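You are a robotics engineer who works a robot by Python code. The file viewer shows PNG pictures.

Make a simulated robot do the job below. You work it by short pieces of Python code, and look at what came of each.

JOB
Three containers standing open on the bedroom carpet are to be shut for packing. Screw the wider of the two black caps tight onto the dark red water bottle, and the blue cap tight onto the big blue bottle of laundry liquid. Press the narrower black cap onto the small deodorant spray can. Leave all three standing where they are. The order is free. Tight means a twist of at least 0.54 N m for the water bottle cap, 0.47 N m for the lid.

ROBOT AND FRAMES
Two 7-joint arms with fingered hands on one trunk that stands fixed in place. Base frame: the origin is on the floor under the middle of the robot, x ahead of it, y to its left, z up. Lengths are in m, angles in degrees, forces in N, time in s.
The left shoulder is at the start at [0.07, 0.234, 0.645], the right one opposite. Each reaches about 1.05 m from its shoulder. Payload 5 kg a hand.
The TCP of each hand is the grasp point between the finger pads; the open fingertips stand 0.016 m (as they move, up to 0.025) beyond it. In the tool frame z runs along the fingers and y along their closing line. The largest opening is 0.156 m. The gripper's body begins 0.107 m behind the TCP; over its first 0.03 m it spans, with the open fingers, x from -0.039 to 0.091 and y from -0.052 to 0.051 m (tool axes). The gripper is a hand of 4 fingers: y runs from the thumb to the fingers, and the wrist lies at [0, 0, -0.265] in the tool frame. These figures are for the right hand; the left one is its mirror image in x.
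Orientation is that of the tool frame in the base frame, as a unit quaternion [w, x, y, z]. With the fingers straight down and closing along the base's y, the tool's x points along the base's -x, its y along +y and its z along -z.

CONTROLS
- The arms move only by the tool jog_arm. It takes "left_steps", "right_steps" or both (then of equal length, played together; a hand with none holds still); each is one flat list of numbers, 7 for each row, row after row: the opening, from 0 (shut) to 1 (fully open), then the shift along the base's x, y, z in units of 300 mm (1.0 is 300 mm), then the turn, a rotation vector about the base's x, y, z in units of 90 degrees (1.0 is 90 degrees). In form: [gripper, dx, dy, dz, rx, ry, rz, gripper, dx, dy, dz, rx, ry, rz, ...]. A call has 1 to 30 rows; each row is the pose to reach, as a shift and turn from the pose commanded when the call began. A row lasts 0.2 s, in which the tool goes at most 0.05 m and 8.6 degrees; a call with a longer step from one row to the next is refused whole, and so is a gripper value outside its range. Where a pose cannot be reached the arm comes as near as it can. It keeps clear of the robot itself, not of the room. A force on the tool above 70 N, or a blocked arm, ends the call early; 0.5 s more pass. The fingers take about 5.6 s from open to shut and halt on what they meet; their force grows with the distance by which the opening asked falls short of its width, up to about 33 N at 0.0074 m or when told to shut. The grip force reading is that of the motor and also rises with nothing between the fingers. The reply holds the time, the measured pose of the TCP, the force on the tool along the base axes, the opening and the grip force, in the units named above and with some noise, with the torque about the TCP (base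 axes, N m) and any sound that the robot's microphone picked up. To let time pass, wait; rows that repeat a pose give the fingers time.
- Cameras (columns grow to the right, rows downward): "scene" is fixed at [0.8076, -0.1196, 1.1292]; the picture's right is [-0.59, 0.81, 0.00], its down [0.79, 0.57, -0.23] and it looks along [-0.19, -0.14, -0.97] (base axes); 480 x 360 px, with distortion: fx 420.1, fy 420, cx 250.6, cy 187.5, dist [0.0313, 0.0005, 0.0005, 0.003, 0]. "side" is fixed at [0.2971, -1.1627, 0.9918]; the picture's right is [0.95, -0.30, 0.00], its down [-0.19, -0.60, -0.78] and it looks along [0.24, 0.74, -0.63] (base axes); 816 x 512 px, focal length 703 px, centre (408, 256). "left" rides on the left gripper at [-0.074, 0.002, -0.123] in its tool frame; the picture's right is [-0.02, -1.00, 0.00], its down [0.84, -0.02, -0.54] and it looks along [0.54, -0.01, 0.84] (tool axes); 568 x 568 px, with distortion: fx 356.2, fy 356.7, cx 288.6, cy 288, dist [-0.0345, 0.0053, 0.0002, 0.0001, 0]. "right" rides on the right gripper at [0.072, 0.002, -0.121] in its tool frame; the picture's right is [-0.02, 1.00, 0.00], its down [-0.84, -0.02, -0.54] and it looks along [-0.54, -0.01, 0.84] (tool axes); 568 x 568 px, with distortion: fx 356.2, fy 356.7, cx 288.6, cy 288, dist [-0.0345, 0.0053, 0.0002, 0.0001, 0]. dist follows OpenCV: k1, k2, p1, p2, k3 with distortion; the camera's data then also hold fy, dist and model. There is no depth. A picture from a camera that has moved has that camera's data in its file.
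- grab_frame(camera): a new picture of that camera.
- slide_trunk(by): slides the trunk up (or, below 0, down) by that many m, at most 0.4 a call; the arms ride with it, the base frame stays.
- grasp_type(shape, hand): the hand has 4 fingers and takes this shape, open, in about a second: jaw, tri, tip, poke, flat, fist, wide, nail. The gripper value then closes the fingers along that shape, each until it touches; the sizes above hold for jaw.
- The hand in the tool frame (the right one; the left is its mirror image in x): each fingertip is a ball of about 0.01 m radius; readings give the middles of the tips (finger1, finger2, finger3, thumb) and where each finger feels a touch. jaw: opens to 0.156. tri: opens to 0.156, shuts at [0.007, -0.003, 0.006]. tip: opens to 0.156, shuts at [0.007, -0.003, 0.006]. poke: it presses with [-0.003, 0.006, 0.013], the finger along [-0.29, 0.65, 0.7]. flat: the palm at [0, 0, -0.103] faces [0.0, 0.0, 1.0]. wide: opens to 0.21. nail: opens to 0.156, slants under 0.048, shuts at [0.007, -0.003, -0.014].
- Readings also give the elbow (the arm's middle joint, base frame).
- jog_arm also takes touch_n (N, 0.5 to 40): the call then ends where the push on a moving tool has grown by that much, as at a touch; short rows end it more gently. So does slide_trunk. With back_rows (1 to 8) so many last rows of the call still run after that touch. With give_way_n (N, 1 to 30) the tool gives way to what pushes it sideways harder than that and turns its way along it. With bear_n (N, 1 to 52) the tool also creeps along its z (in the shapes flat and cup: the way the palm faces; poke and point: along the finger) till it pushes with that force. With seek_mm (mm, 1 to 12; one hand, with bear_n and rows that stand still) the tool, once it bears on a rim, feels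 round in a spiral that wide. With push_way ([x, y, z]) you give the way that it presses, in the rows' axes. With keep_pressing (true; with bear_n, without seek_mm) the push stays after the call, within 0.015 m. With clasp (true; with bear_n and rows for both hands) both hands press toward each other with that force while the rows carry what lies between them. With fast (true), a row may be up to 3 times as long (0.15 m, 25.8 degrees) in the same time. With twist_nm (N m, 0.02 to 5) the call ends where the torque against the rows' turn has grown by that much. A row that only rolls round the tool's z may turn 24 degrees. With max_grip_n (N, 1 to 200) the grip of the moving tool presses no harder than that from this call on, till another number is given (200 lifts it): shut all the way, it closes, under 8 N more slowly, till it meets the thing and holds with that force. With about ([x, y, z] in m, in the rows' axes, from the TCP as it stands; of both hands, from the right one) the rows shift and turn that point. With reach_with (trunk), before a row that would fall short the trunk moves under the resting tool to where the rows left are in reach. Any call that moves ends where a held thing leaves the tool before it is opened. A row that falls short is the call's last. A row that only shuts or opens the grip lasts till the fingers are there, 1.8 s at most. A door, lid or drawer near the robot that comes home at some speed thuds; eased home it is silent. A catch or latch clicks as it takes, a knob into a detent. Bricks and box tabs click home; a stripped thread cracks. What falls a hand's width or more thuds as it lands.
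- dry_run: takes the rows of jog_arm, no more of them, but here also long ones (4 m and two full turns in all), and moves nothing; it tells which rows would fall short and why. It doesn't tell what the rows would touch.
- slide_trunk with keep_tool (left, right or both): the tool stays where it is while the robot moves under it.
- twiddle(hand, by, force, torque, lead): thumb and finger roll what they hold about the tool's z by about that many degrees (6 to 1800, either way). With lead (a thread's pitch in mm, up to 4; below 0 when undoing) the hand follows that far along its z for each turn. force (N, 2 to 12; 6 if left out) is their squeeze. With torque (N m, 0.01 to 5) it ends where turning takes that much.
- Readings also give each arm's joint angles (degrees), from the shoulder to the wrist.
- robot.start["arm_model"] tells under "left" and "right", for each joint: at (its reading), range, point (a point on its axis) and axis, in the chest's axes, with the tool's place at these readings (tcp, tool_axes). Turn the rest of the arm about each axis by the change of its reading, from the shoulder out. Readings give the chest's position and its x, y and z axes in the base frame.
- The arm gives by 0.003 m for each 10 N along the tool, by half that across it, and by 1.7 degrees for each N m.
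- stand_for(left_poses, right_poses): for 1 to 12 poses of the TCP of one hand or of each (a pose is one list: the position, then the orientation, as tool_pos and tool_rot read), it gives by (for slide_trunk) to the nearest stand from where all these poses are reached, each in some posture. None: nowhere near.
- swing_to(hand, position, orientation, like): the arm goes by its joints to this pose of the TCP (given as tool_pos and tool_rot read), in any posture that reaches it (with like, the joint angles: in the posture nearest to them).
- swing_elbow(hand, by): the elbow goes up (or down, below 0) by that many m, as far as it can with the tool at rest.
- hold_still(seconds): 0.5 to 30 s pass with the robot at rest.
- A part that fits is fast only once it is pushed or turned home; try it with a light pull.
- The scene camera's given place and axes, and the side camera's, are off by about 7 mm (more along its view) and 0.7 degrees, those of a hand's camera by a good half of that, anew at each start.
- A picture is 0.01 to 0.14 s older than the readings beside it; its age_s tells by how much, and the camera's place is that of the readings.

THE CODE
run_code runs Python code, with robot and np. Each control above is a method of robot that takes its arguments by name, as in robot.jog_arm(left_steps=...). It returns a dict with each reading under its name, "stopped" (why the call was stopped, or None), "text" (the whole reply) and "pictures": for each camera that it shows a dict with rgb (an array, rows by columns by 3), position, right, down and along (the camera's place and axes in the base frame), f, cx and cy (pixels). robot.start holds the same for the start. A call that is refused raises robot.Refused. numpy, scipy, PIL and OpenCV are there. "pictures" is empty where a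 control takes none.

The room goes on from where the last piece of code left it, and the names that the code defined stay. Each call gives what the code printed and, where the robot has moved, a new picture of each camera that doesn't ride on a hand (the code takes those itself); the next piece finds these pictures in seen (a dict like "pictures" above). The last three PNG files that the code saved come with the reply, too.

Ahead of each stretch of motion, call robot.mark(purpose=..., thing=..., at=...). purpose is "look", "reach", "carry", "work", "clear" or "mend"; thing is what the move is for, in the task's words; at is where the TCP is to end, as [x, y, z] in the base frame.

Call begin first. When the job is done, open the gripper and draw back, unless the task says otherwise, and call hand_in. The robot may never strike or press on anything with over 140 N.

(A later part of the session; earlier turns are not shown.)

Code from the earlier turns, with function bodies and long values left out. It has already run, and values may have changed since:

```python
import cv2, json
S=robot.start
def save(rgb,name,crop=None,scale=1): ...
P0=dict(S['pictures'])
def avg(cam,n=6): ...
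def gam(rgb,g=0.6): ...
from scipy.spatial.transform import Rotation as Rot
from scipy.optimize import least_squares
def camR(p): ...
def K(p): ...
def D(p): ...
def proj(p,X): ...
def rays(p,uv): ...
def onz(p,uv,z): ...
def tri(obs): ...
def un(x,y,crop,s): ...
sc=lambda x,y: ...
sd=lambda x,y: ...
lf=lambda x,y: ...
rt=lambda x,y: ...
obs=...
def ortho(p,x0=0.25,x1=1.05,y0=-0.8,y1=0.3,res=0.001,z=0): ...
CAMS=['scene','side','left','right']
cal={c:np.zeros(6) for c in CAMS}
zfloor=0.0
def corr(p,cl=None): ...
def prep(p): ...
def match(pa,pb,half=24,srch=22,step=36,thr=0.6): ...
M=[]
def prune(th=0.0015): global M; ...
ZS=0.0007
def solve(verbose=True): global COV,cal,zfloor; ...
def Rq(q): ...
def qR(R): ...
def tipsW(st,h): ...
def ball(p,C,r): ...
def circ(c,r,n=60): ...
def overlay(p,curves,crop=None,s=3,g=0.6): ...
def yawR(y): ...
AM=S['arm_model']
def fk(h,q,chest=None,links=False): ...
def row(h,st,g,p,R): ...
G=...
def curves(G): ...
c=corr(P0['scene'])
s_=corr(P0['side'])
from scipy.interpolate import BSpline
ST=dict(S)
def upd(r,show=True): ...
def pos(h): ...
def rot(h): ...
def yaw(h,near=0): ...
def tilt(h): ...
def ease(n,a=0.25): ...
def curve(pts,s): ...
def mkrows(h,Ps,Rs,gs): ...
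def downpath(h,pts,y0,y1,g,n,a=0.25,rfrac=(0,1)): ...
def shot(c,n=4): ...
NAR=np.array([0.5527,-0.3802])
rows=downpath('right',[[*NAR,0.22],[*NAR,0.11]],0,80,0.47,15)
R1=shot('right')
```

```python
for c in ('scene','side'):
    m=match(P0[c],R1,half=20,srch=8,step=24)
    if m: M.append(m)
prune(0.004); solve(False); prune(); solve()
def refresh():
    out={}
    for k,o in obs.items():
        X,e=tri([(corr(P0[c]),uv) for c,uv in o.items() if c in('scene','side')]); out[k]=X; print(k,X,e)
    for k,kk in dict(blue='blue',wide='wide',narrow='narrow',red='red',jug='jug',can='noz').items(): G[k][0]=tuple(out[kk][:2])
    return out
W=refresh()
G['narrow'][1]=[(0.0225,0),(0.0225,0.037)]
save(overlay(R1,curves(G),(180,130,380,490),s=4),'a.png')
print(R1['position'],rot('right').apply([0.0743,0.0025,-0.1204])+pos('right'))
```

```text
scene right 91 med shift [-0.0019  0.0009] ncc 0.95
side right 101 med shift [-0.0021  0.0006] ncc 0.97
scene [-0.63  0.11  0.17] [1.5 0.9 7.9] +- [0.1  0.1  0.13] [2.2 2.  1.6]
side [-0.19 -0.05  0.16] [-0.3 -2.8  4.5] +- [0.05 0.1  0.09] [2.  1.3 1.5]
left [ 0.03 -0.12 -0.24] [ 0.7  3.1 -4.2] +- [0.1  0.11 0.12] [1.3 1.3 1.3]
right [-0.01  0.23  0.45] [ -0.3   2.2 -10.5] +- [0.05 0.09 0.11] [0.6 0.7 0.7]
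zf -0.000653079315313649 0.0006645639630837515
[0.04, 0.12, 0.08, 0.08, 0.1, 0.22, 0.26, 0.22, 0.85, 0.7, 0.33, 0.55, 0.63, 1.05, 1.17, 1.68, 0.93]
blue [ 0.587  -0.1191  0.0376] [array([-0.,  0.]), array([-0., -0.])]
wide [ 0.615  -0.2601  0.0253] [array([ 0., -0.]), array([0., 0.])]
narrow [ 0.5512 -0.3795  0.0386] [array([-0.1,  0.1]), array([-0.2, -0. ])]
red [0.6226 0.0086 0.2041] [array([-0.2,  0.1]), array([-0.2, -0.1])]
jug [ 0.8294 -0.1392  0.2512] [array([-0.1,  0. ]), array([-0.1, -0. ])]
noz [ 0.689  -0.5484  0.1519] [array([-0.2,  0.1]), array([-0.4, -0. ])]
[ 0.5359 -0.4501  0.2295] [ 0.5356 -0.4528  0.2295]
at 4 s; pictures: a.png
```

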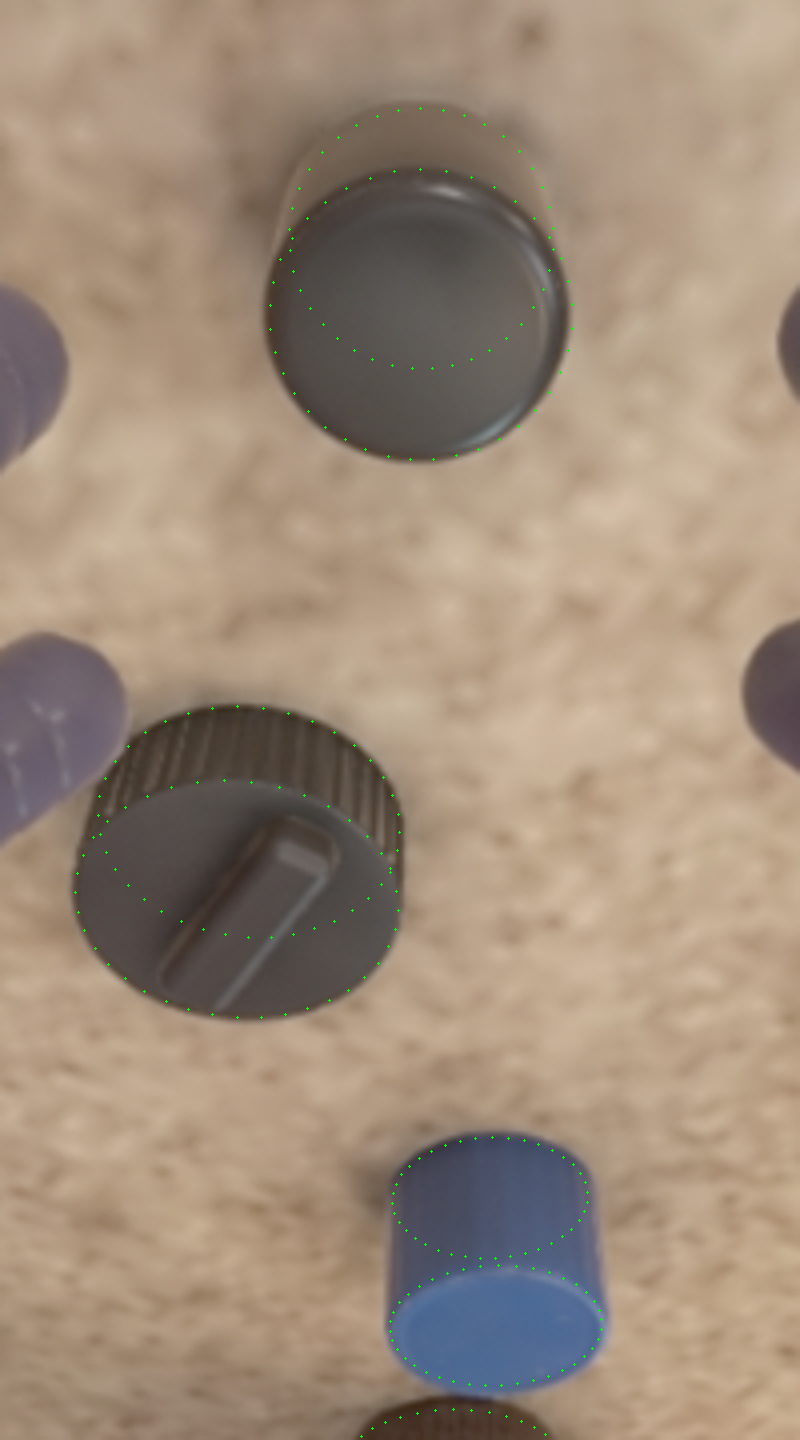

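```python
def brief(r,hs=('right',)):
    upd(r,False)
    for l in r['text'].split('\n'):
        if l.startswith('chest') or l.startswith('trunk'): continue
        if any(l.startswith(o) for o in ('left','right') if o not in hs): continue
        print(l)
    for h in hs: print(h,'yaw',round(yaw(h,150),1),'tilt',tilt(h))
    return r
NAR=np.array([0.5513,-0.3796])
rows=downpath('right',[[*NAR,0.028]],80,80,0.33,6,a=0.35)
brief(robot.jog_arm(right_steps=rows))
brief(robot.jog_arm(right_steps=[0,0,0,0,0,0,0],max_grip_n=20))
R2=shot('right'); save(overlay(R2,curves(G),s=2),'a.png')
```

```text
right 6 rows; max step 0.0208 0.2
clock: 6.1
right_tool_pos: [0.5527, -0.3813, 0.0297]
right_tool_rot: [0.001, -0.643, 0.766, -0.002]
right_ft_force: [0.4, 0.4, 0.2]
right_wrist_torque: [0.02, -0.02, 0.02]
right_width: 0.0506
right_grasp_force: 0.1
right_shape: jaw
right_fingertips: [[0.0215, 0.0358, 0.0059], [-0.0225, 0.0349, 0.006], [-0.0221, -0.0354, 0.0063], [0.0218, -0.0347, 0.006]]
right_joint angles: [31.3, 60.5, -54.2, 81.3, -113.6, 68.8, 26.5]
right_elbow: [0.189, -0.5241, 0.4619]
right joints allow a turn about the tool's z of: [150.0, -200.0]
right yaw 80.0 tilt [ 0.24 -0.1 ]
clock: 8.0
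right_tool_pos: [0.5528, -0.3813, 0.0298]
right_tool_rot: [0.001, -0.643, 0.766, -0.002]
right_ft_force: [0.2, 0.4, 0.3]
right_mean force: [-0.01, 0.0, 0.14]
right_wrist_torque: [0.01, 0.0, -0.02]
right_width: 0.024
right_grasp_force: 14.0
right_shape: jaw
right_fingertips: [[0.0212, 0.02, 0.0058], [-0.0224, 0.0195, 0.0058], [-0.0222, -0.02, 0.0051], [0.0232, -0.0198, 0.0053]]
right_touch: [[0.0181, 0.0149, 0.0063], [-0.0167, 0.0161, 0.0057], [-0.0173, -0.0166, 0.0065], [0.0179, -0.0161, 0.0054]]
right_joint angles: [31.3, 60.5, -54.2, 81.3, -113.6, 68.8, 26.5]
right_elbow: [0.189, -0.5241, 0.4619]
right joints allow a turn about the tool's z of: [150.0, -200.0]
right yaw 80.0 tilt [ 0.24 -0.1 ]
at 8 s; pictures: scene, side, a.png
```

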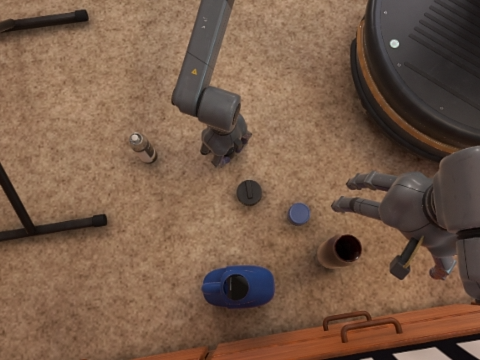

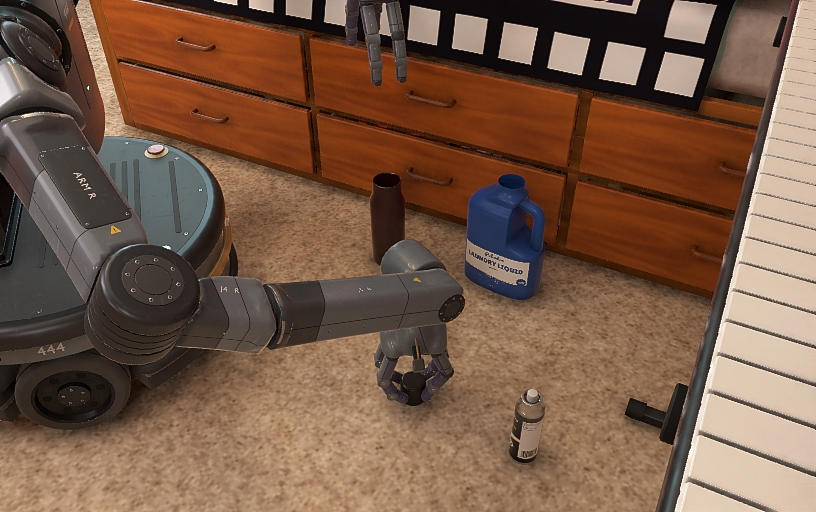

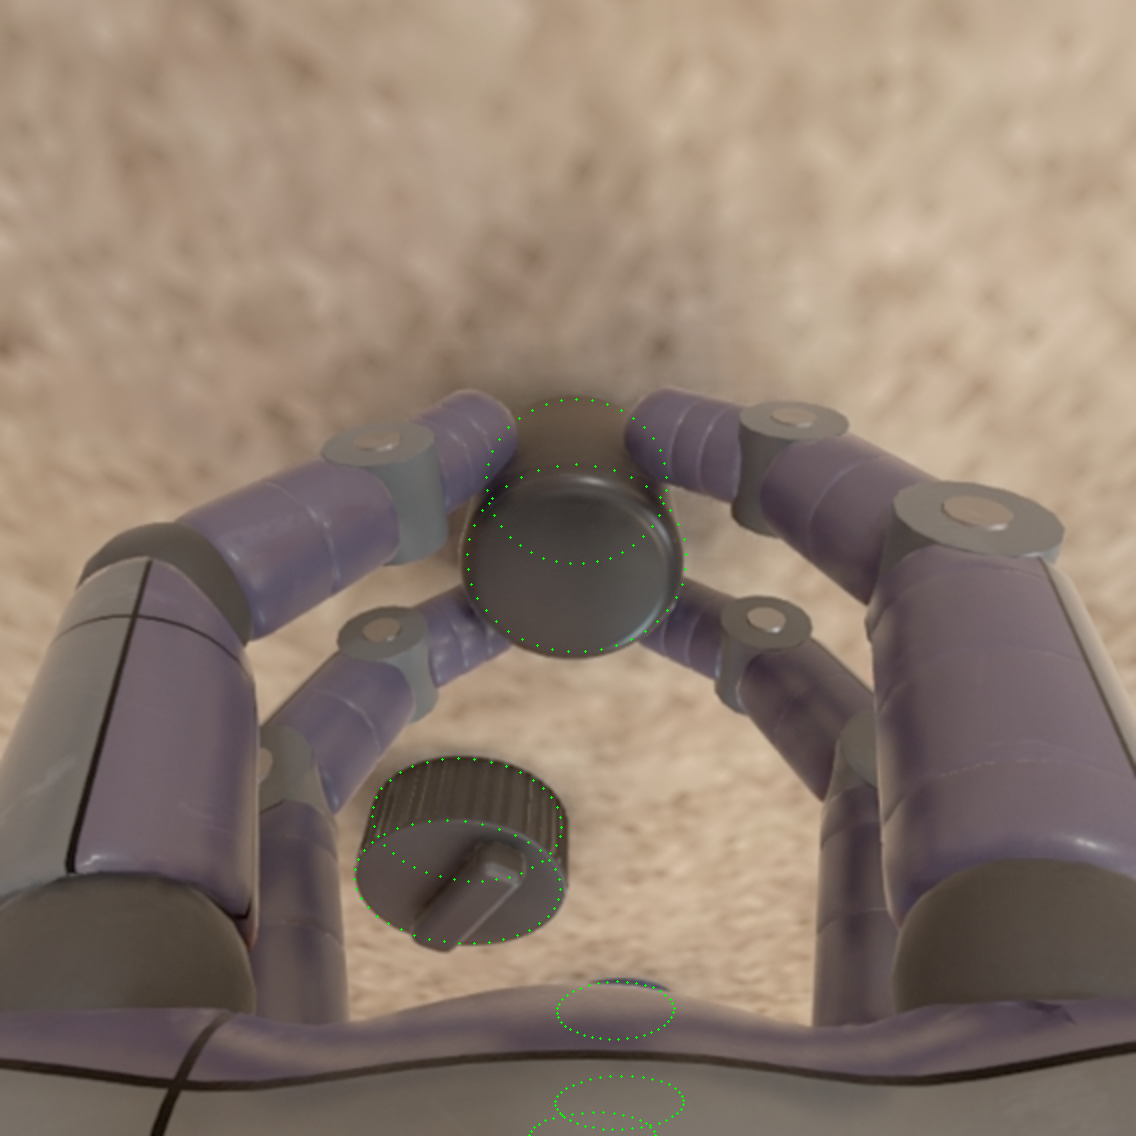

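```python
m=match(R1,R2,half=14,srch=6,step=12); m2=match(P0['side'],R2,half=18,srch=6,step=14)
CMD={'right':pos('right')-np.array([0.0002,-0.001,0.0008]),'left':pos('left')-np.array([0.0009,0,0])}
def mkrows(h,Ps,Rs,gs):
    p0,R0=CMD[h],rot(h); rows=[]; prev=np.zeros(3)
    for p,R,g in zip(Ps,Rs,gs):
        v=(R*R0.inv()).as_rotvec(degrees=True); n=np.linalg.norm(v)
        if n>1e-6:
            c=[v+v/n*360*k for k in(-1,0,1)]; v=min(c,key=lambda u:np.linalg.norm(u-prev))
        prev=v; rows.append([g,*((p-p0)/0.3),*(v/90)])
    rows=np.array(rows); d=np.diff(np.vstack([np.zeros(7),rows]),axis=0)
    print(h,len(rows),'rows; max step',(np.linalg.norm(d[:,1:4],axis=1).max()*0.3).round(4),(np.linalg.norm(d[:,4:],axis=1).max()*90).round(1))
    return [float(x) for x in rows.ravel()]
def jog(show=None,**kw):
    r=robot.jog_arm(**kw); hs=[h for h in('left','right') if h+'_steps' in kw]
    brief(r,show or hs)
    for h in hs:
        if r['stopped'] or any(k in kw for k in('bear_n','give_way_n')): CMD[h]=pos(h)
        else:
            CMD[h]=CMD[h]+np.array(kw[h+'_steps'][-6:-3])*0.3; print(h,'read-cmd',pos(h)-CMD[h])
    return r
CAN=np.array(G['can'][0])
robot.mark(purpose='carry',thing='narrower black cap to the deodorant spray can',at=[*CAN,0.15])
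rows=downpath('right',[[*NAR,0.12],[0.60,-0.44,0.225],[*(CAN+[-0.012,0.008]),0.215]],80,150,0,14)
jog(right_steps=rows)
R3=shot('right'); save(overlay(R3,curves(G)+[circ(pos('right')+[0,0,dz],0.0228) for dz in(-0.0298,0.0072)],s=2),'a.png')
m3=[match(P0[c],R3,half=20,srch=8,step=24) for c in('scene','side')]
```

```text
right right 136 med shift [-0.0014 -0.    ] ncc 0.94
side right 60 med shift [-0.0013 -0.0004] ncc 0.95
right 14 rows; max step 0.031 6.6
clock: 11.3
right_tool_pos: [0.6777, -0.5388, 0.2162]
right_tool_rot: [0.002, 0.967, -0.256, -0.002]
right_ft_force: [-0.5, 0.7, 0.4]
right_wrist_torque: [-0.02, 0.03, -0.02]
right_width: 0.0234
right_grasp_force: 13.9
right_shape: jaw
right_fingertips: [[0.0212, 0.02, 0.0058], [-0.0224, 0.0195, 0.0058], [-0.0222, -0.02, 0.0051], [0.0232, -0.0198, 0.0053]]
right_touch: [[0.0187, 0.0157, 0.0061], [-0.0166, 0.0159, 0.0059], [-0.0183, -0.0162, 0.005], [0.0182, -0.0156, 0.0062]]
right_joint angles: [55.4, 57.4, -50.7, 55.1, -110.0, 87.2, -68.2]
right_elbow: [0.2564, -0.5161, 0.5164]
right joints allow a turn about the tool's z of: [240.0, -100.0]
right yaw 150.3 tilt [-0.28 -0.16]
right read-cmd [0.0007 0.0016 0.0012]
scene right 222 med shift [-0.001  -0.0012] ncc 0.99
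side right 171 med shift [-0.001  -0.0014] ncc 0.98
at 11 s; pictures: scene, side, a.png
```

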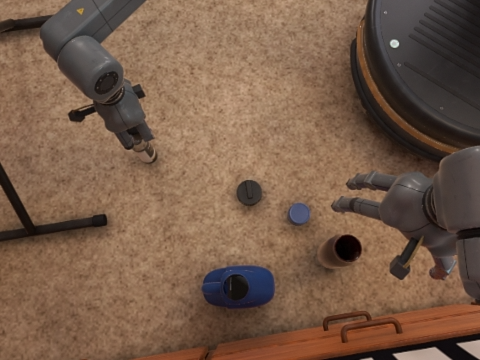

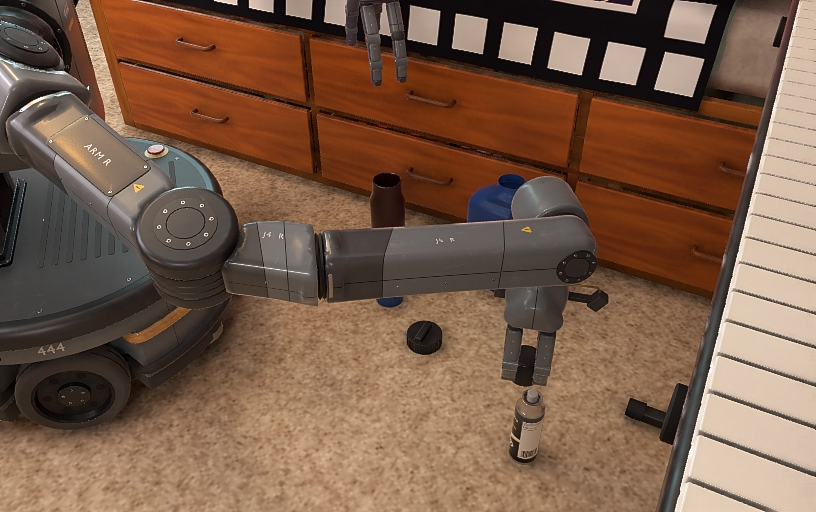

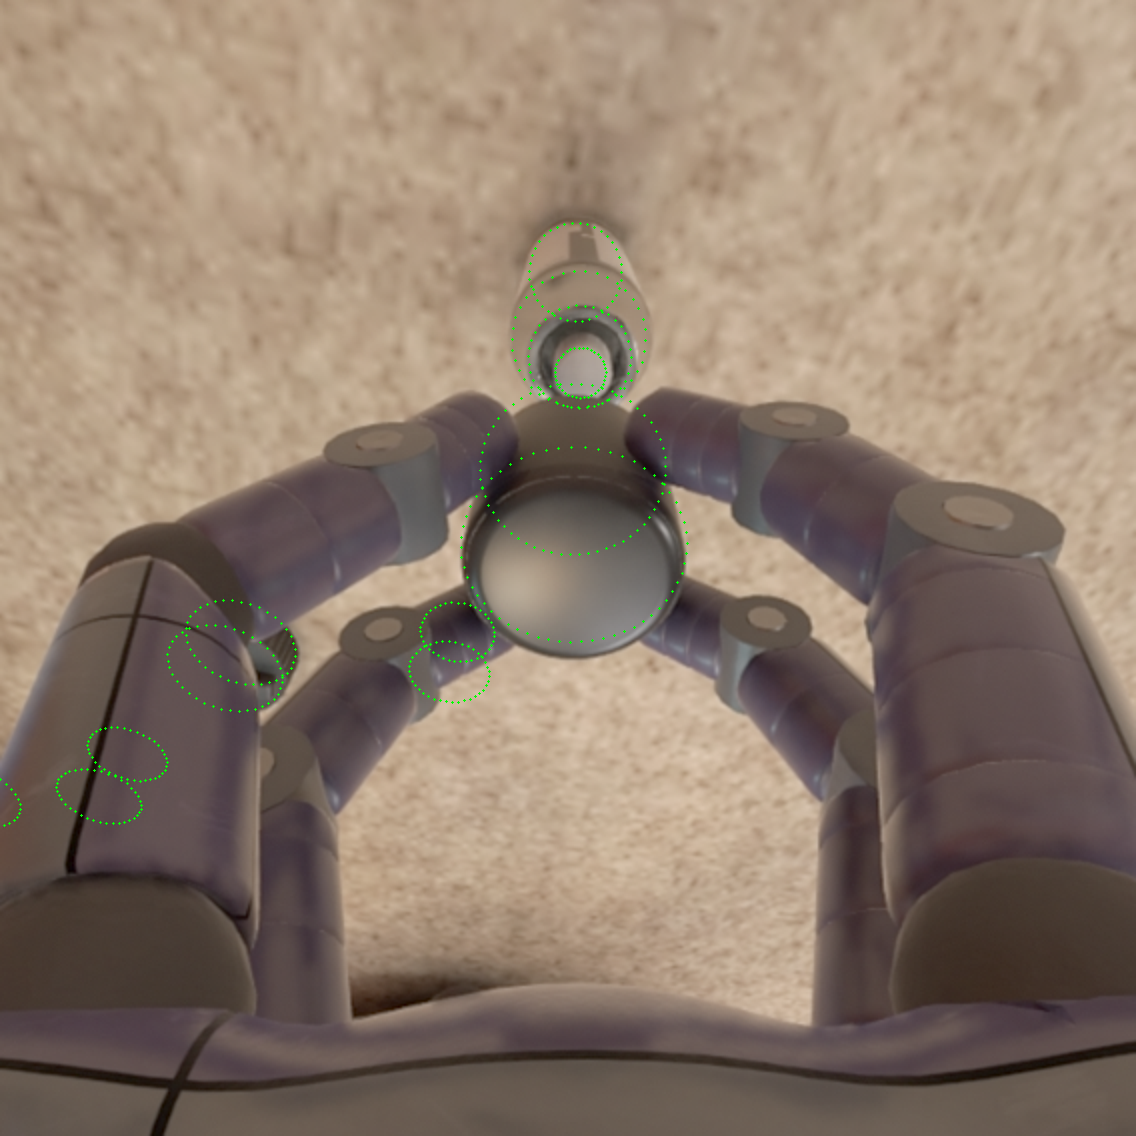

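```python
for x in [m,m2]+m3:
    if x: M.append(x)
def edgefit(p,c,r,arc=(0,360),w=3.0,fixr=False,n=72,sign=0):
    q=corr(p); g=np.asarray(p['rgb'],np.float32); c=np.array(c,float)
    for it in range(3):
        t=np.radians(np.concatenate([np.linspace(a,b,n) for a,b in np.reshape(arc,(-1,2))])); e=np.c_[np.cos(t),np.sin(t),0*t]
        u=proj(q,c+r*e); tg=proj(q,c+r*e+1e-4*np.c_[-e[:,1],e[:,0],0*t])-u; nr=np.c_[tg[:,1],-tg[:,0]]; nr/=np.linalg.norm(nr,axis=1)[:,None]
        nr*=np.sign(np.sum(nr*(u-proj(q,c)),1))[:,None]
        s=np.arange(-w,w+0.01,0.25); U=(u[:,None]+nr[:,None]*s[None,:,None]).astype(np.float32)
        v=cv2.remap(g,U[...,0],U[...,1],cv2.INTER_CUBIC); d=v[:,2:]-v[:,:-2]
        d=np.linalg.norm(d,axis=2) if sign==0 else sign*d.sum(2)
        E=onz(q,u+nr*s[1:-1][d.argmax(1)][:,None],c[2])[:,:2]
        f=least_squares(lambda x:np.linalg.norm(E-x[:2],axis=1)-(r if fixr else x[2]),[c[0],c[1],r],loss='cauchy',f_scale=0.0003,x_scale=0.001)
        c[:2]=f.x[:2]; r=r if fixr else f.x[2]
    return c,r,np.median(np.abs(f.fun))
a0=np.degrees(np.arctan2(*(-rot('right').apply([1,0,0]))[1::-1]))
c,r,e=edgefit(R3,pos('right')+[0,0,0.0072]+rot('right').apply([-0.0035,0,0]),0.0228,(a0-100,a0+100),w=4,sign=1); print(c,r,e,rot('right').inv().apply(c-pos('right')))
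uvcap=proj(corr(R3),c)[0]
R3raw={k:v for k,v in R3.items()}
KNOWN=[(R3raw,pos('right')+rot('right').apply([0.0004,0,-0.0077]),uvcap,1.2)]
VIEWS=[P0['right'],R1,R2,R3]
for v in VIEWS: v['dv']=np.zeros(6)
def corr(p,cl=None):
    v=(cl or cal)[p['cam']]+p.get('dv',0); R0=camR(p); R1_=R0@Rot.from_rotvec(v[:3]).as_matrix()
    q=dict(p); q['position']=np.array(p['position'])+R0@v[3:]; q['right'],q['down'],q['along']=R1_.T
    return q
def solve(verbose=True):
    global cal,zfloor,COV
    def unp(x):
        for i,v in enumerate(VIEWS): v['dv']=x[25+6*i:31+6*i].copy()
        return {c:x[6*i:6*i+6] for i,c in enumerate(CAMS)},x[24]
    def res(x,parts=False):
        cl,zf=unp(x); r=[]
        for pa,pb,ua,ub in M:
            d=(onz(corr(pa,cl),ua,zf)-onz(corr(pb,cl),ub,zf))[:,:2]
            r.append(d.ravel()/0.0004*min(1,np.sqrt(20/len(d))))
        for p,X,uv,s in KNOWN: r.append((proj(corr(p,cl),X)[0]-uv)/s)
        for c in CAMS:
            k=1 if c in('scene','side') else 0.6
            r.append(cl[c][:3]/np.radians(0.45*k)); r.append(cl[c][3:]/(np.array([0.004,0.004,0.008])*k))
        r.append(np.array([zf/ZS]))
        r.append(np.concatenate([v['dv']/np.r_[[np.radians(0.1)]*3,[0.001]*3] for v in VIEWS]))
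        return r if parts else np.concatenate(r)
    x0=np.r_[np.concatenate([cal[c] for c in CAMS]),zfloor,np.concatenate([v['dv'] for v in VIEWS])]
    s=least_squares(res,x0,x_scale=0.005,loss='huber',f_scale=2.5)
    cal,zfloor=unp(s.x); COV=np.linalg.inv(s.jac.T@s.jac); sg=np.sqrt(np.diag(COV))
    if verbose:
        for i,c in enumerate(CAMS): print(c,np.degrees(cal[c][:3]).round(2),(cal[c][3:]*1000).round(1),'+-',np.degrees(sg[6*i:6*i+3]).round(2),(sg[6*i+3:6*i+6]*1000).round(1))
        for v in VIEWS: print(' view',np.degrees(v['dv'][:3]).round(2),(camR(v)@v['dv'][3:]*1000).round(1))
        print('zf',zfloor,sg[24]); print([float(np.sqrt(np.mean(q**2)).round(2)) for q in res(s.x,True)])
prune(0.004); solve(False); prune(0.001); solve(); W=refresh()
c,r,e=edgefit(R3,pos('right')+[0,0,0.0072],0.0228,(a0-100,a0+100),w=4,sign=1); print('cap',c,r,e,rot('right').inv().apply(c-pos('right')))
G['can'][1]=[(0.0225,0.003),(0.0225,0.118),(0.016,0.138),(0.007,0.152)]
save(overlay(R3,curves(G)+[circ(c+[0,0,dz],0.0228) for dz in(0,-0.037)],(200,90,380,340),s=5),'a.png')
Sd=shot('side'); save(overlay(Sd,curves(G)+[circ(c+[0,0,dz],0.0228) for dz in(0,-0.037)],(480,330,580,470),s=8),'b.png')
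```

```text
[ 0.6728 -0.5357  0.2234] 0.02179380177015507 0.00013070518618180614 [-0.0058 -0.0002 -0.0072]
scene [-0.58  0.05  0.08] [ 1.7  0.3 12.5] +- [0.04 0.05 0.12] [1.3 1.1 2.5]
side [-0.2  -0.11  0.09] [ 0.6 -0.4  7.2] +- [0.02 0.1  0.08] [1.8 0.9 2.7]
left [ 0.1  -0.14 -0.36] [ 4.3  4.  -0.8] +- [0.05 0.08 0.11] [1.2 1.2 1.5]
right [0.02 0.17 0.4 ] [-0.  -0.9 -9.6] +- [0.05 0.09 0.11] [0.4 0.7 1. ]
 view [-0.06  0.04 -0.14] [ 1.4 -0.7 -0.2]
 view [0.05 0.06 0.12] [-0.3  0.8  1.5]
 view [ 0.01 -0.04 -0.01] [0.7 1.1 1.2]
 view [-0.13 -0.02  0.09] [-1.2 -0.5  0.5]
zf -0.0015749070171077384 0.0006728085012081094
[0.08, 0.21, 0.12, 0.15, 0.12, 0.44, 0.36, 0.28, 0.37, 0.44, 0.13, 0.14, 2.64, 0.75, 0.94, 0.32, 0.53, 0.84, 1.43, 0.94, 1.18, 2.25, 0.86]
blue [ 0.5857 -0.1215  0.0365] [array([-0.,  0.]), array([-0., -0.])]
wide [ 0.6139 -0.262   0.0243] [array([ 0., -0.]), array([0.1, 0. ])]
narrow [ 0.5505 -0.3812  0.0376] [array([-0.1,  0. ]), array([-0.1, -0. ])]
red [0.6211 0.0061 0.2025] [array([-0.2,  0.1]), array([-0.2, -0.1])]
jug [ 0.8276 -0.1409  0.2494] [array([-0.1,  0.1]), array([-0.1, -0. ])]
noz [ 0.6882 -0.5494  0.1505] [array([-0.2,  0.1]), array([-0.4, -0. ])]
cap [ 0.6741 -0.5377  0.2234] 0.021396760372753246 0.00011366035334826191 [-0.0037  0.0009 -0.0072]
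at 11 s; pictures: a.png, b.png
```

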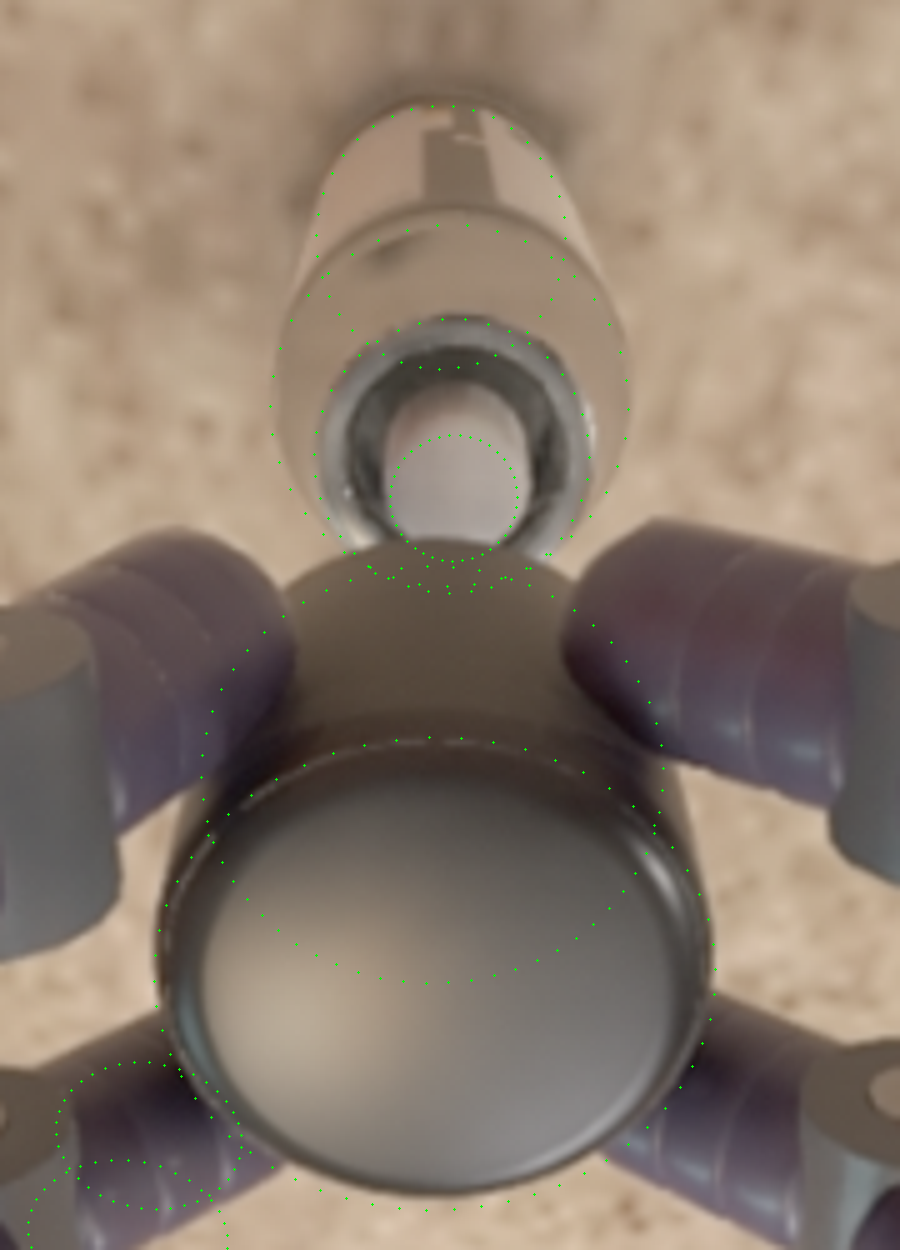

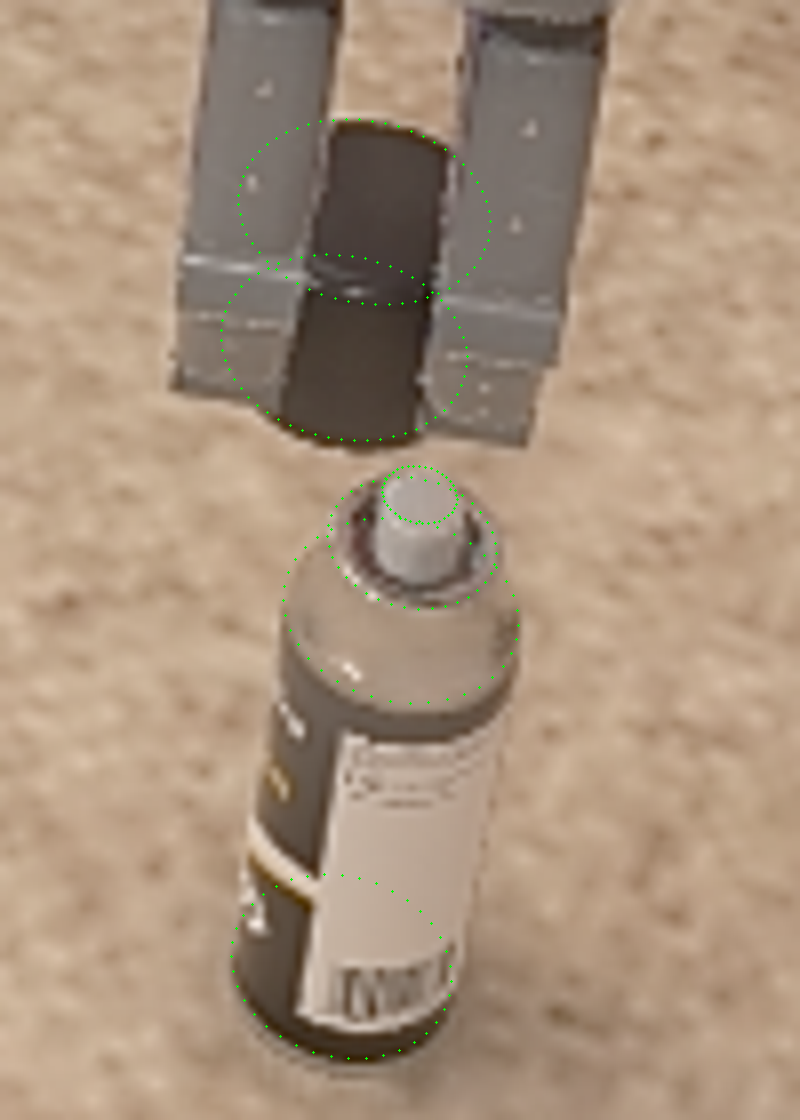

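```python
cc=np.array([0.6761,-0.5387,0.2234])
KNOWN=[(R3raw,pos('right')+rot('right').apply([0.0004,0,-0.0072]),proj(corr(R3),cc)[0],1.5)]
solve(); W=refresh()
tg=CMD['right'][:2]+[0.012,-0.0108]
s=ease(6,0.35); Ps=curve([CMD['right'],[*tg,0.2],[*tg,0.185],[*tg,0.163]],s)
jog(right_steps=mkrows('right',Ps,[yawR(150.3)]*6,[0]*6),max_grip_n=33)
R4=shot('right'); Sd=shot('side')
save(overlay(R4,[],(200,130,380,340),s=5),'a.png'); save(overlay(Sd,[],(480,330,580,470),s=8),'b.png')
```

```text
scene [-0.57  0.06  0.1 ] [ 1.9  0.5 11.5] +- [0.04 0.05 0.12] [1.3 1.1 2.4]
side [-0.2  -0.09  0.11] [ 0.2 -1.   6.7] +- [0.02 0.1  0.08] [1.8 0.8 2.7]
left [ 0.1  -0.15 -0.34] [ 3.8  4.2 -1.5] +- [0.05 0.08 0.11] [1.1 1.2 1.4]
right [0.01 0.16 0.42] [  0.1   0.  -10. ] +- [0.05 0.09 0.11] [0.5 0.5 1. ]
 view [-0.05  0.04 -0.14] [ 0.8 -0.6 -0.3]
 view [0.06 0.06 0.12] [-0.3  0.6  1.2]
 view [ 0.02 -0.04 -0.01] [0.7 0.9 0.9]
 view [-0.12 -0.03  0.09] [-0.6 -0.4  0.3]
zf -0.001184901401261029 0.0006338899792135867
[0.08, 0.21, 0.12, 0.15, 0.12, 0.44, 0.36, 0.28, 0.37, 0.44, 0.13, 0.14, 1.45, 0.75, 0.88, 0.32, 0.5, 0.82, 1.38, 0.97, 1.2, 1.69, 0.72]
blue [ 0.5859 -0.121   0.0369] [array([-0.,  0.]), array([-0., -0.])]
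wide [ 0.6139 -0.2616  0.0247] [array([ 0., -0.]), array([0.1, 0. ])]
narrow [ 0.5505 -0.3808  0.038 ] [array([-0.1,  0. ]), array([-0.1, -0. ])]
red [0.6213 0.0067 0.203 ] [array([-0.2,  0.1]), array([-0.2, -0.1])]
jug [ 0.8278 -0.1405  0.2499] [array([-0.1,  0.1]), array([-0.1, -0. ])]
noz [ 0.6882 -0.5491  0.151 ] [array([-0.2,  0.1]), array([-0.4, -0. ])]
right 6 rows; max step 0.0148 0.3
clock: 13.0
right_tool_pos: [0.6903, -0.5495, 0.1629]
right_tool_rot: [0.0, 0.966, -0.258, 0.001]
right_ft_force: [0.7, 0.4, -0.4]
right_wrist_torque: [0.0, 0.02, 0.0]
right_width: 0.0227
right_grasp_force: 22.8
right_shape: jaw
right_fingertips: [[0.0212, 0.02, 0.0058], [-0.0224, 0.0195, 0.0058], [-0.0221, -0.0203, 0.0046], [0.0229, -0.0187, 0.0061]]
right_touch: [[0.018, 0.0161, 0.0053], [-0.0179, 0.0163, 0.0061], [-0.018, -0.0164, 0.0052], [0.0174, -0.0148, 0.0057]]
right_joint angles: [55.0, 52.3, -51.6, 45.3, -111.1, 81.9, -72.8]
right_elbow: [0.2745, -0.4934, 0.495]
right joints allow a turn about the tool's z of: [240.0, -100.0]
right yaw 150.1 tilt [ 0.11 -0.03]
right read-cmd [ 0.0013  0.0017 -0.0001]
at 13 s; pictures: scene, side, a.png, b.png
```

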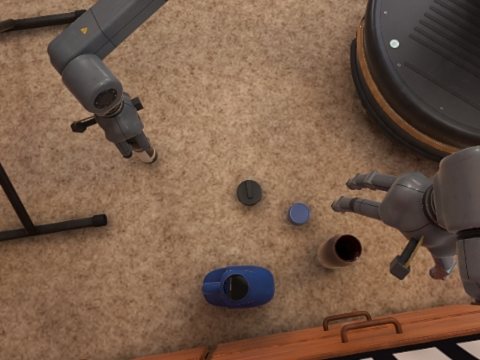

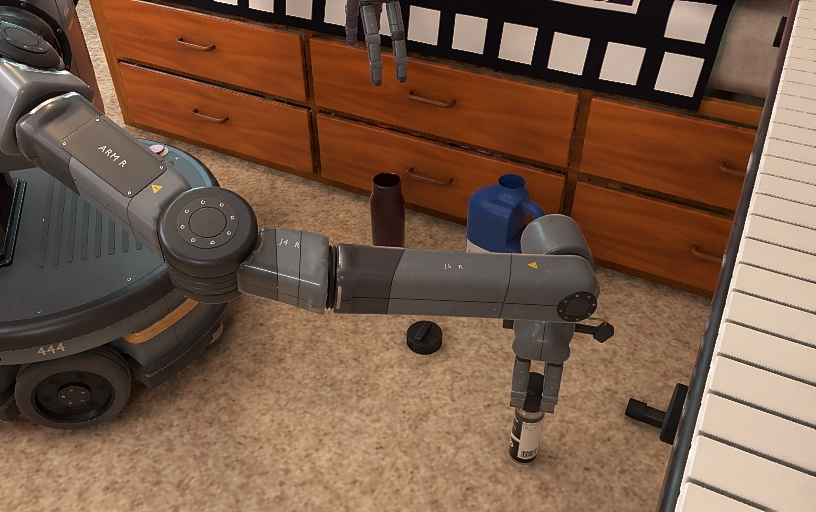

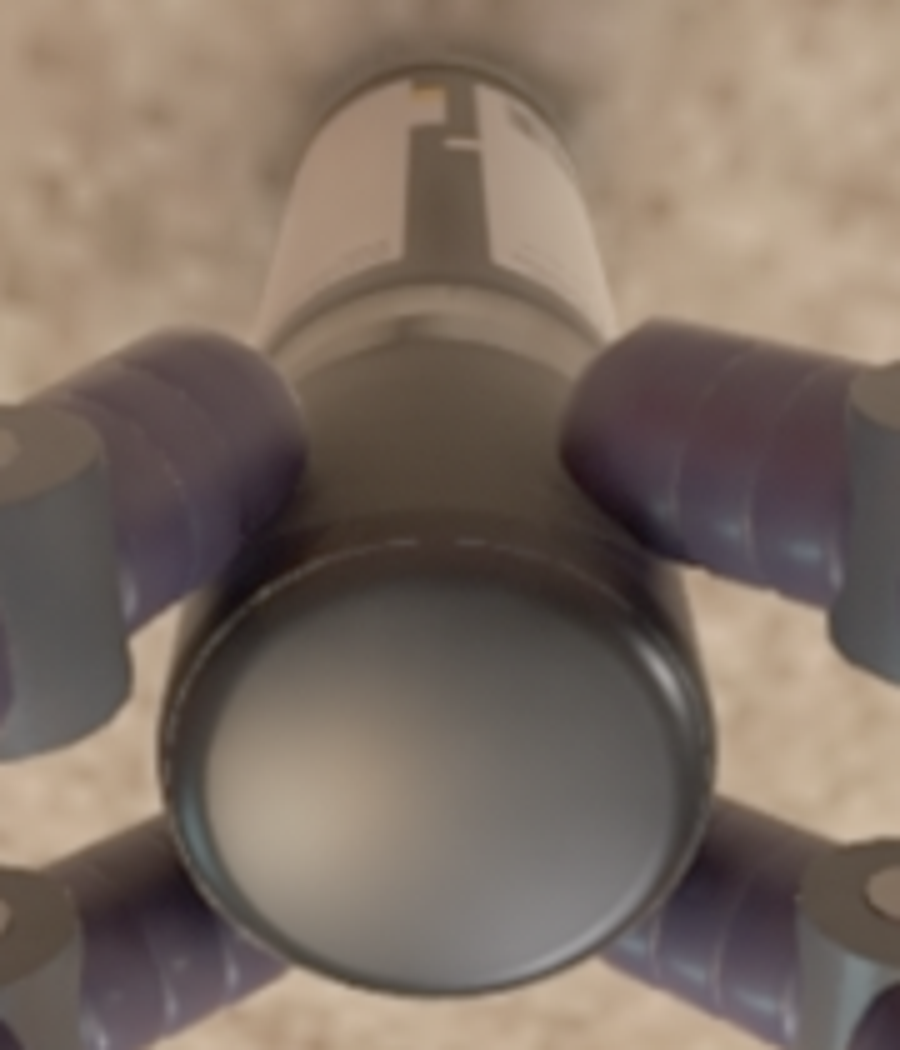

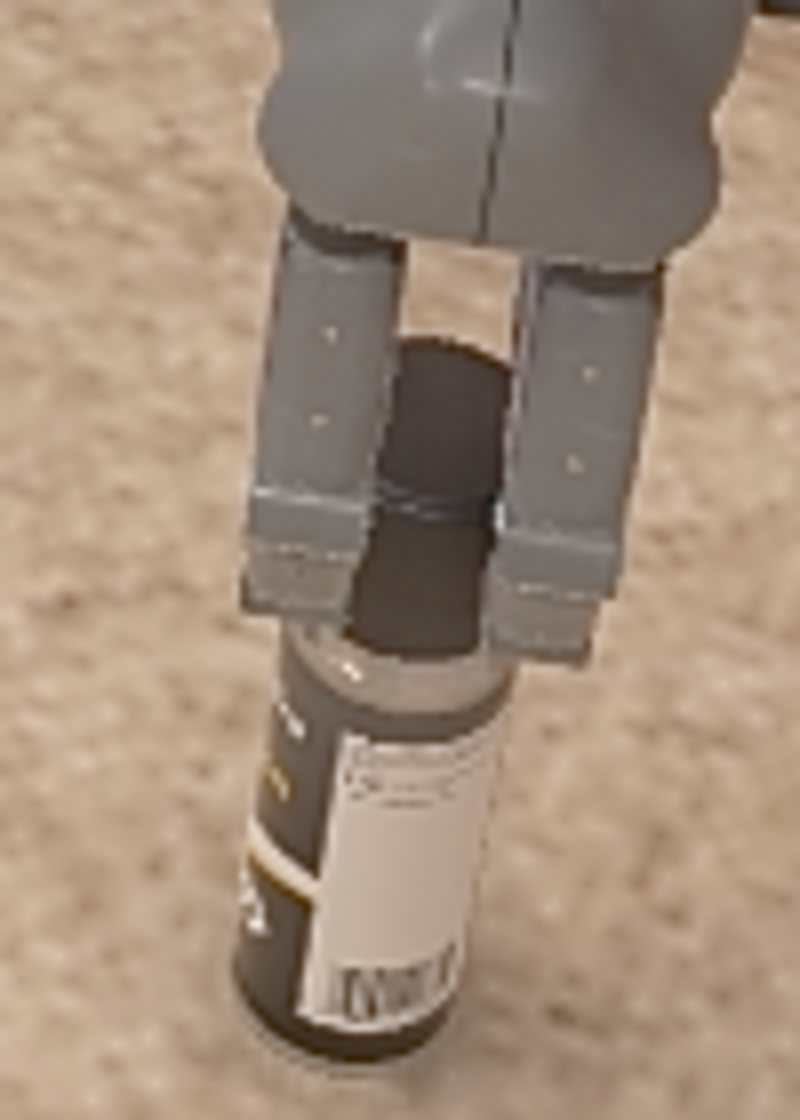

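```python
robot.mark(purpose='work',thing='press the narrower black cap onto the deodorant spray can',at=[0.689,-0.549,0.143])
def zrows(dz,n,g=0): return [v for i in range(n) for v in (g,0,0,dz*(i+1)/n/0.3,0,0,0)]
r=jog(right_steps=zrows(-0.021,8),touch_n=4)
R4=shot('right'); Sd=shot('side')
save(np.hstack([overlay(R4,[],(200,130,380,354),s=5),overlay(Sd,[],(480,330,580,470),s=8)]),'b.png')
```

```text
clock: 14.7
right_tool_pos: [0.6898, -0.5521, 0.1526]
right_tool_rot: [0.0, 0.966, -0.257, 0.002]
right_ft_force: [0.0, -0.9, 0.5]
right_wrist_torque: [0.0, -0.02, -0.04]
right_width: 0.0228
right_grasp_force: 28.2
right_shape: jaw
right_fingertips: [[0.0212, 0.02, 0.0058], [-0.0224, 0.0195, 0.0058], [-0.0221, -0.0203, 0.0046], [0.0229, -0.0187, 0.0061]]
right_touch: [[0.0172, 0.0144, 0.006], [-0.018, 0.0152, 0.0056], [-0.0183, -0.0156, 0.0043], [0.0186, -0.0158, 0.0058]]
right_joint angles: [54.5, 51.7, -51.7, 44.2, -111.1, 80.8, -73.2]
right_elbow: [0.2769, -0.4915, 0.4936]
right joints allow a turn about the tool's z of: [250.0, -100.0]
stopped in row 6 (right hand): the force on the tool changed by as much as was asked; the commanded pose now lies on the row's line, as far along as the tool got
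right yaw 150.2 tilt [ 0.22 -0.06]
at 15 s; pictures: scene, side, b.png
```

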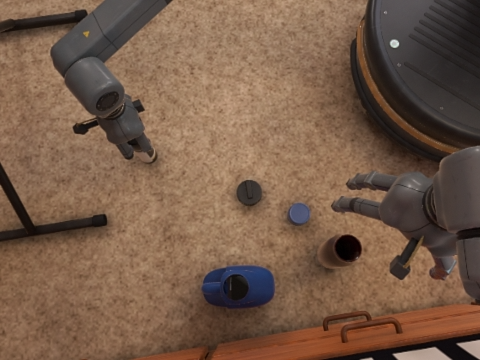

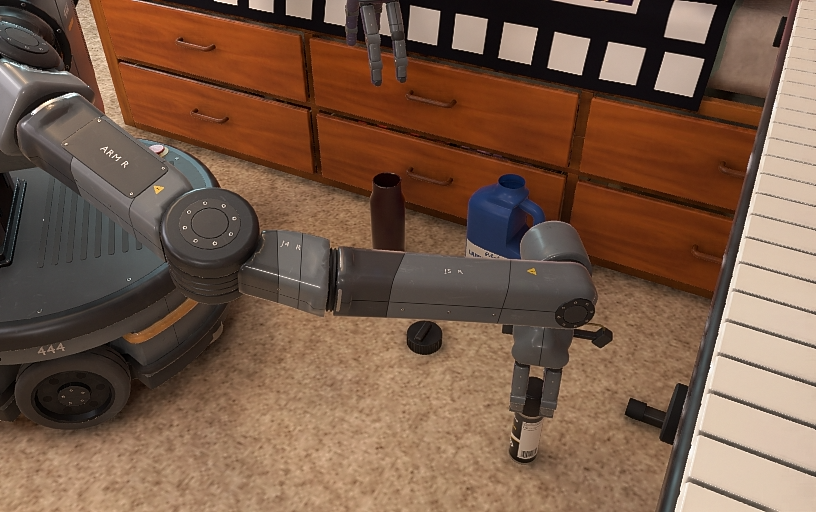

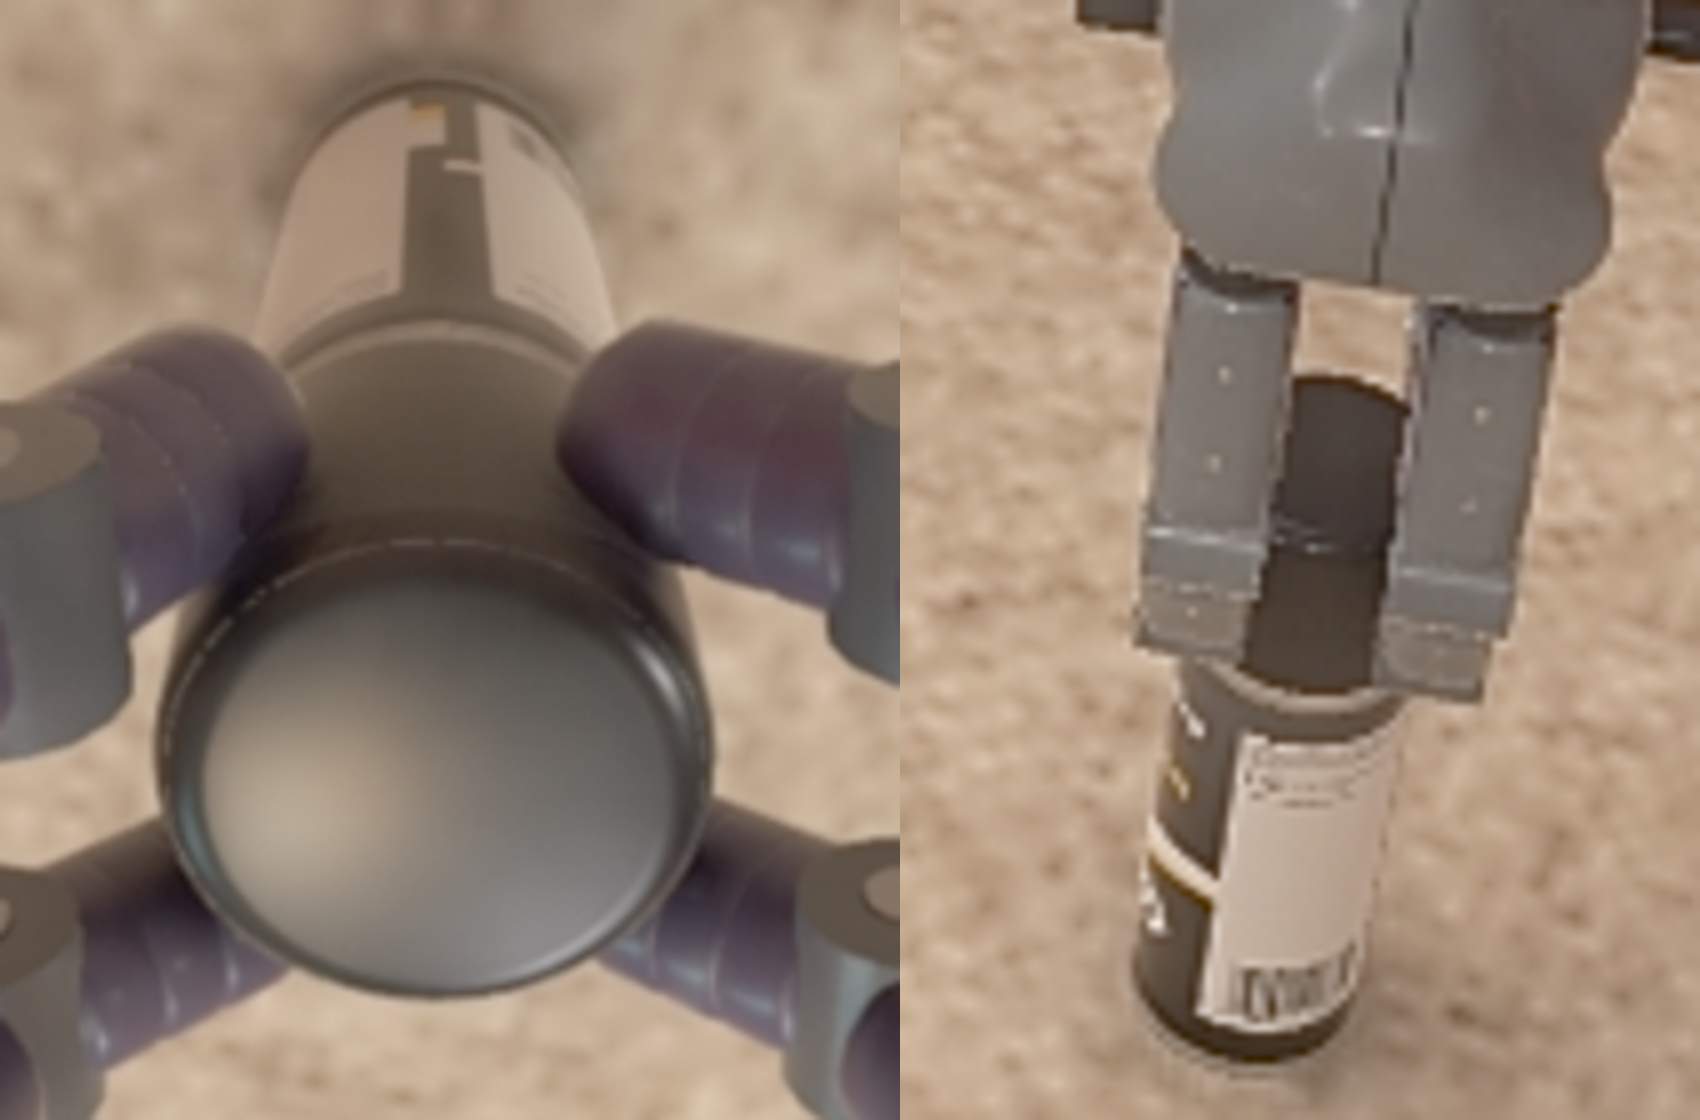

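```python
r=jog(right_steps=[0,0,0,0,0,0,0]*8,bear_n=28)
R4=shot('right'); Sd=shot('side')
save(np.hstack([overlay(R4,[],(200,130,380,354),s=5),overlay(Sd,[],(480,330,580,470),s=8)]),'b.png')
```

```text
clock: 16.7
right_tool_pos: [0.6916, -0.5514, 0.1488]
right_tool_rot: [0.0, 0.966, -0.258, 0.005]
right_ft_force: [-4.8, -0.2, 29.6]
right_mean force: [-3.37, 0.2, 21.44]
right_wrist_torque: [-0.13, 0.17, 0.0]
right_width: 0.024
right_grasp_force: 32.8
right_shape: jaw
right_fingertips: [[0.022, 0.0199, 0.0052], [-0.0219, 0.0198, 0.0047], [-0.0217, -0.02, 0.0056], [0.0229, -0.0174, 0.0048]]
right_touch: [[0.018, 0.0153, 0.0048], [-0.0174, 0.0155, 0.0067], [-0.0181, -0.0158, 0.0044], [0.0193, -0.014, 0.0047]]
right_joint angles: [54.5, 51.0, -51.8, 43.0, -111.2, 80.2, -73.6]
right_elbow: [0.2785, -0.4898, 0.4913]
right joints allow a turn about the tool's z of: [250.0, -90.0]
heard: snap
right yaw 150.1 tilt [ 0.55 -0.15]
at 17 s; pictures: scene, side, b.png
```

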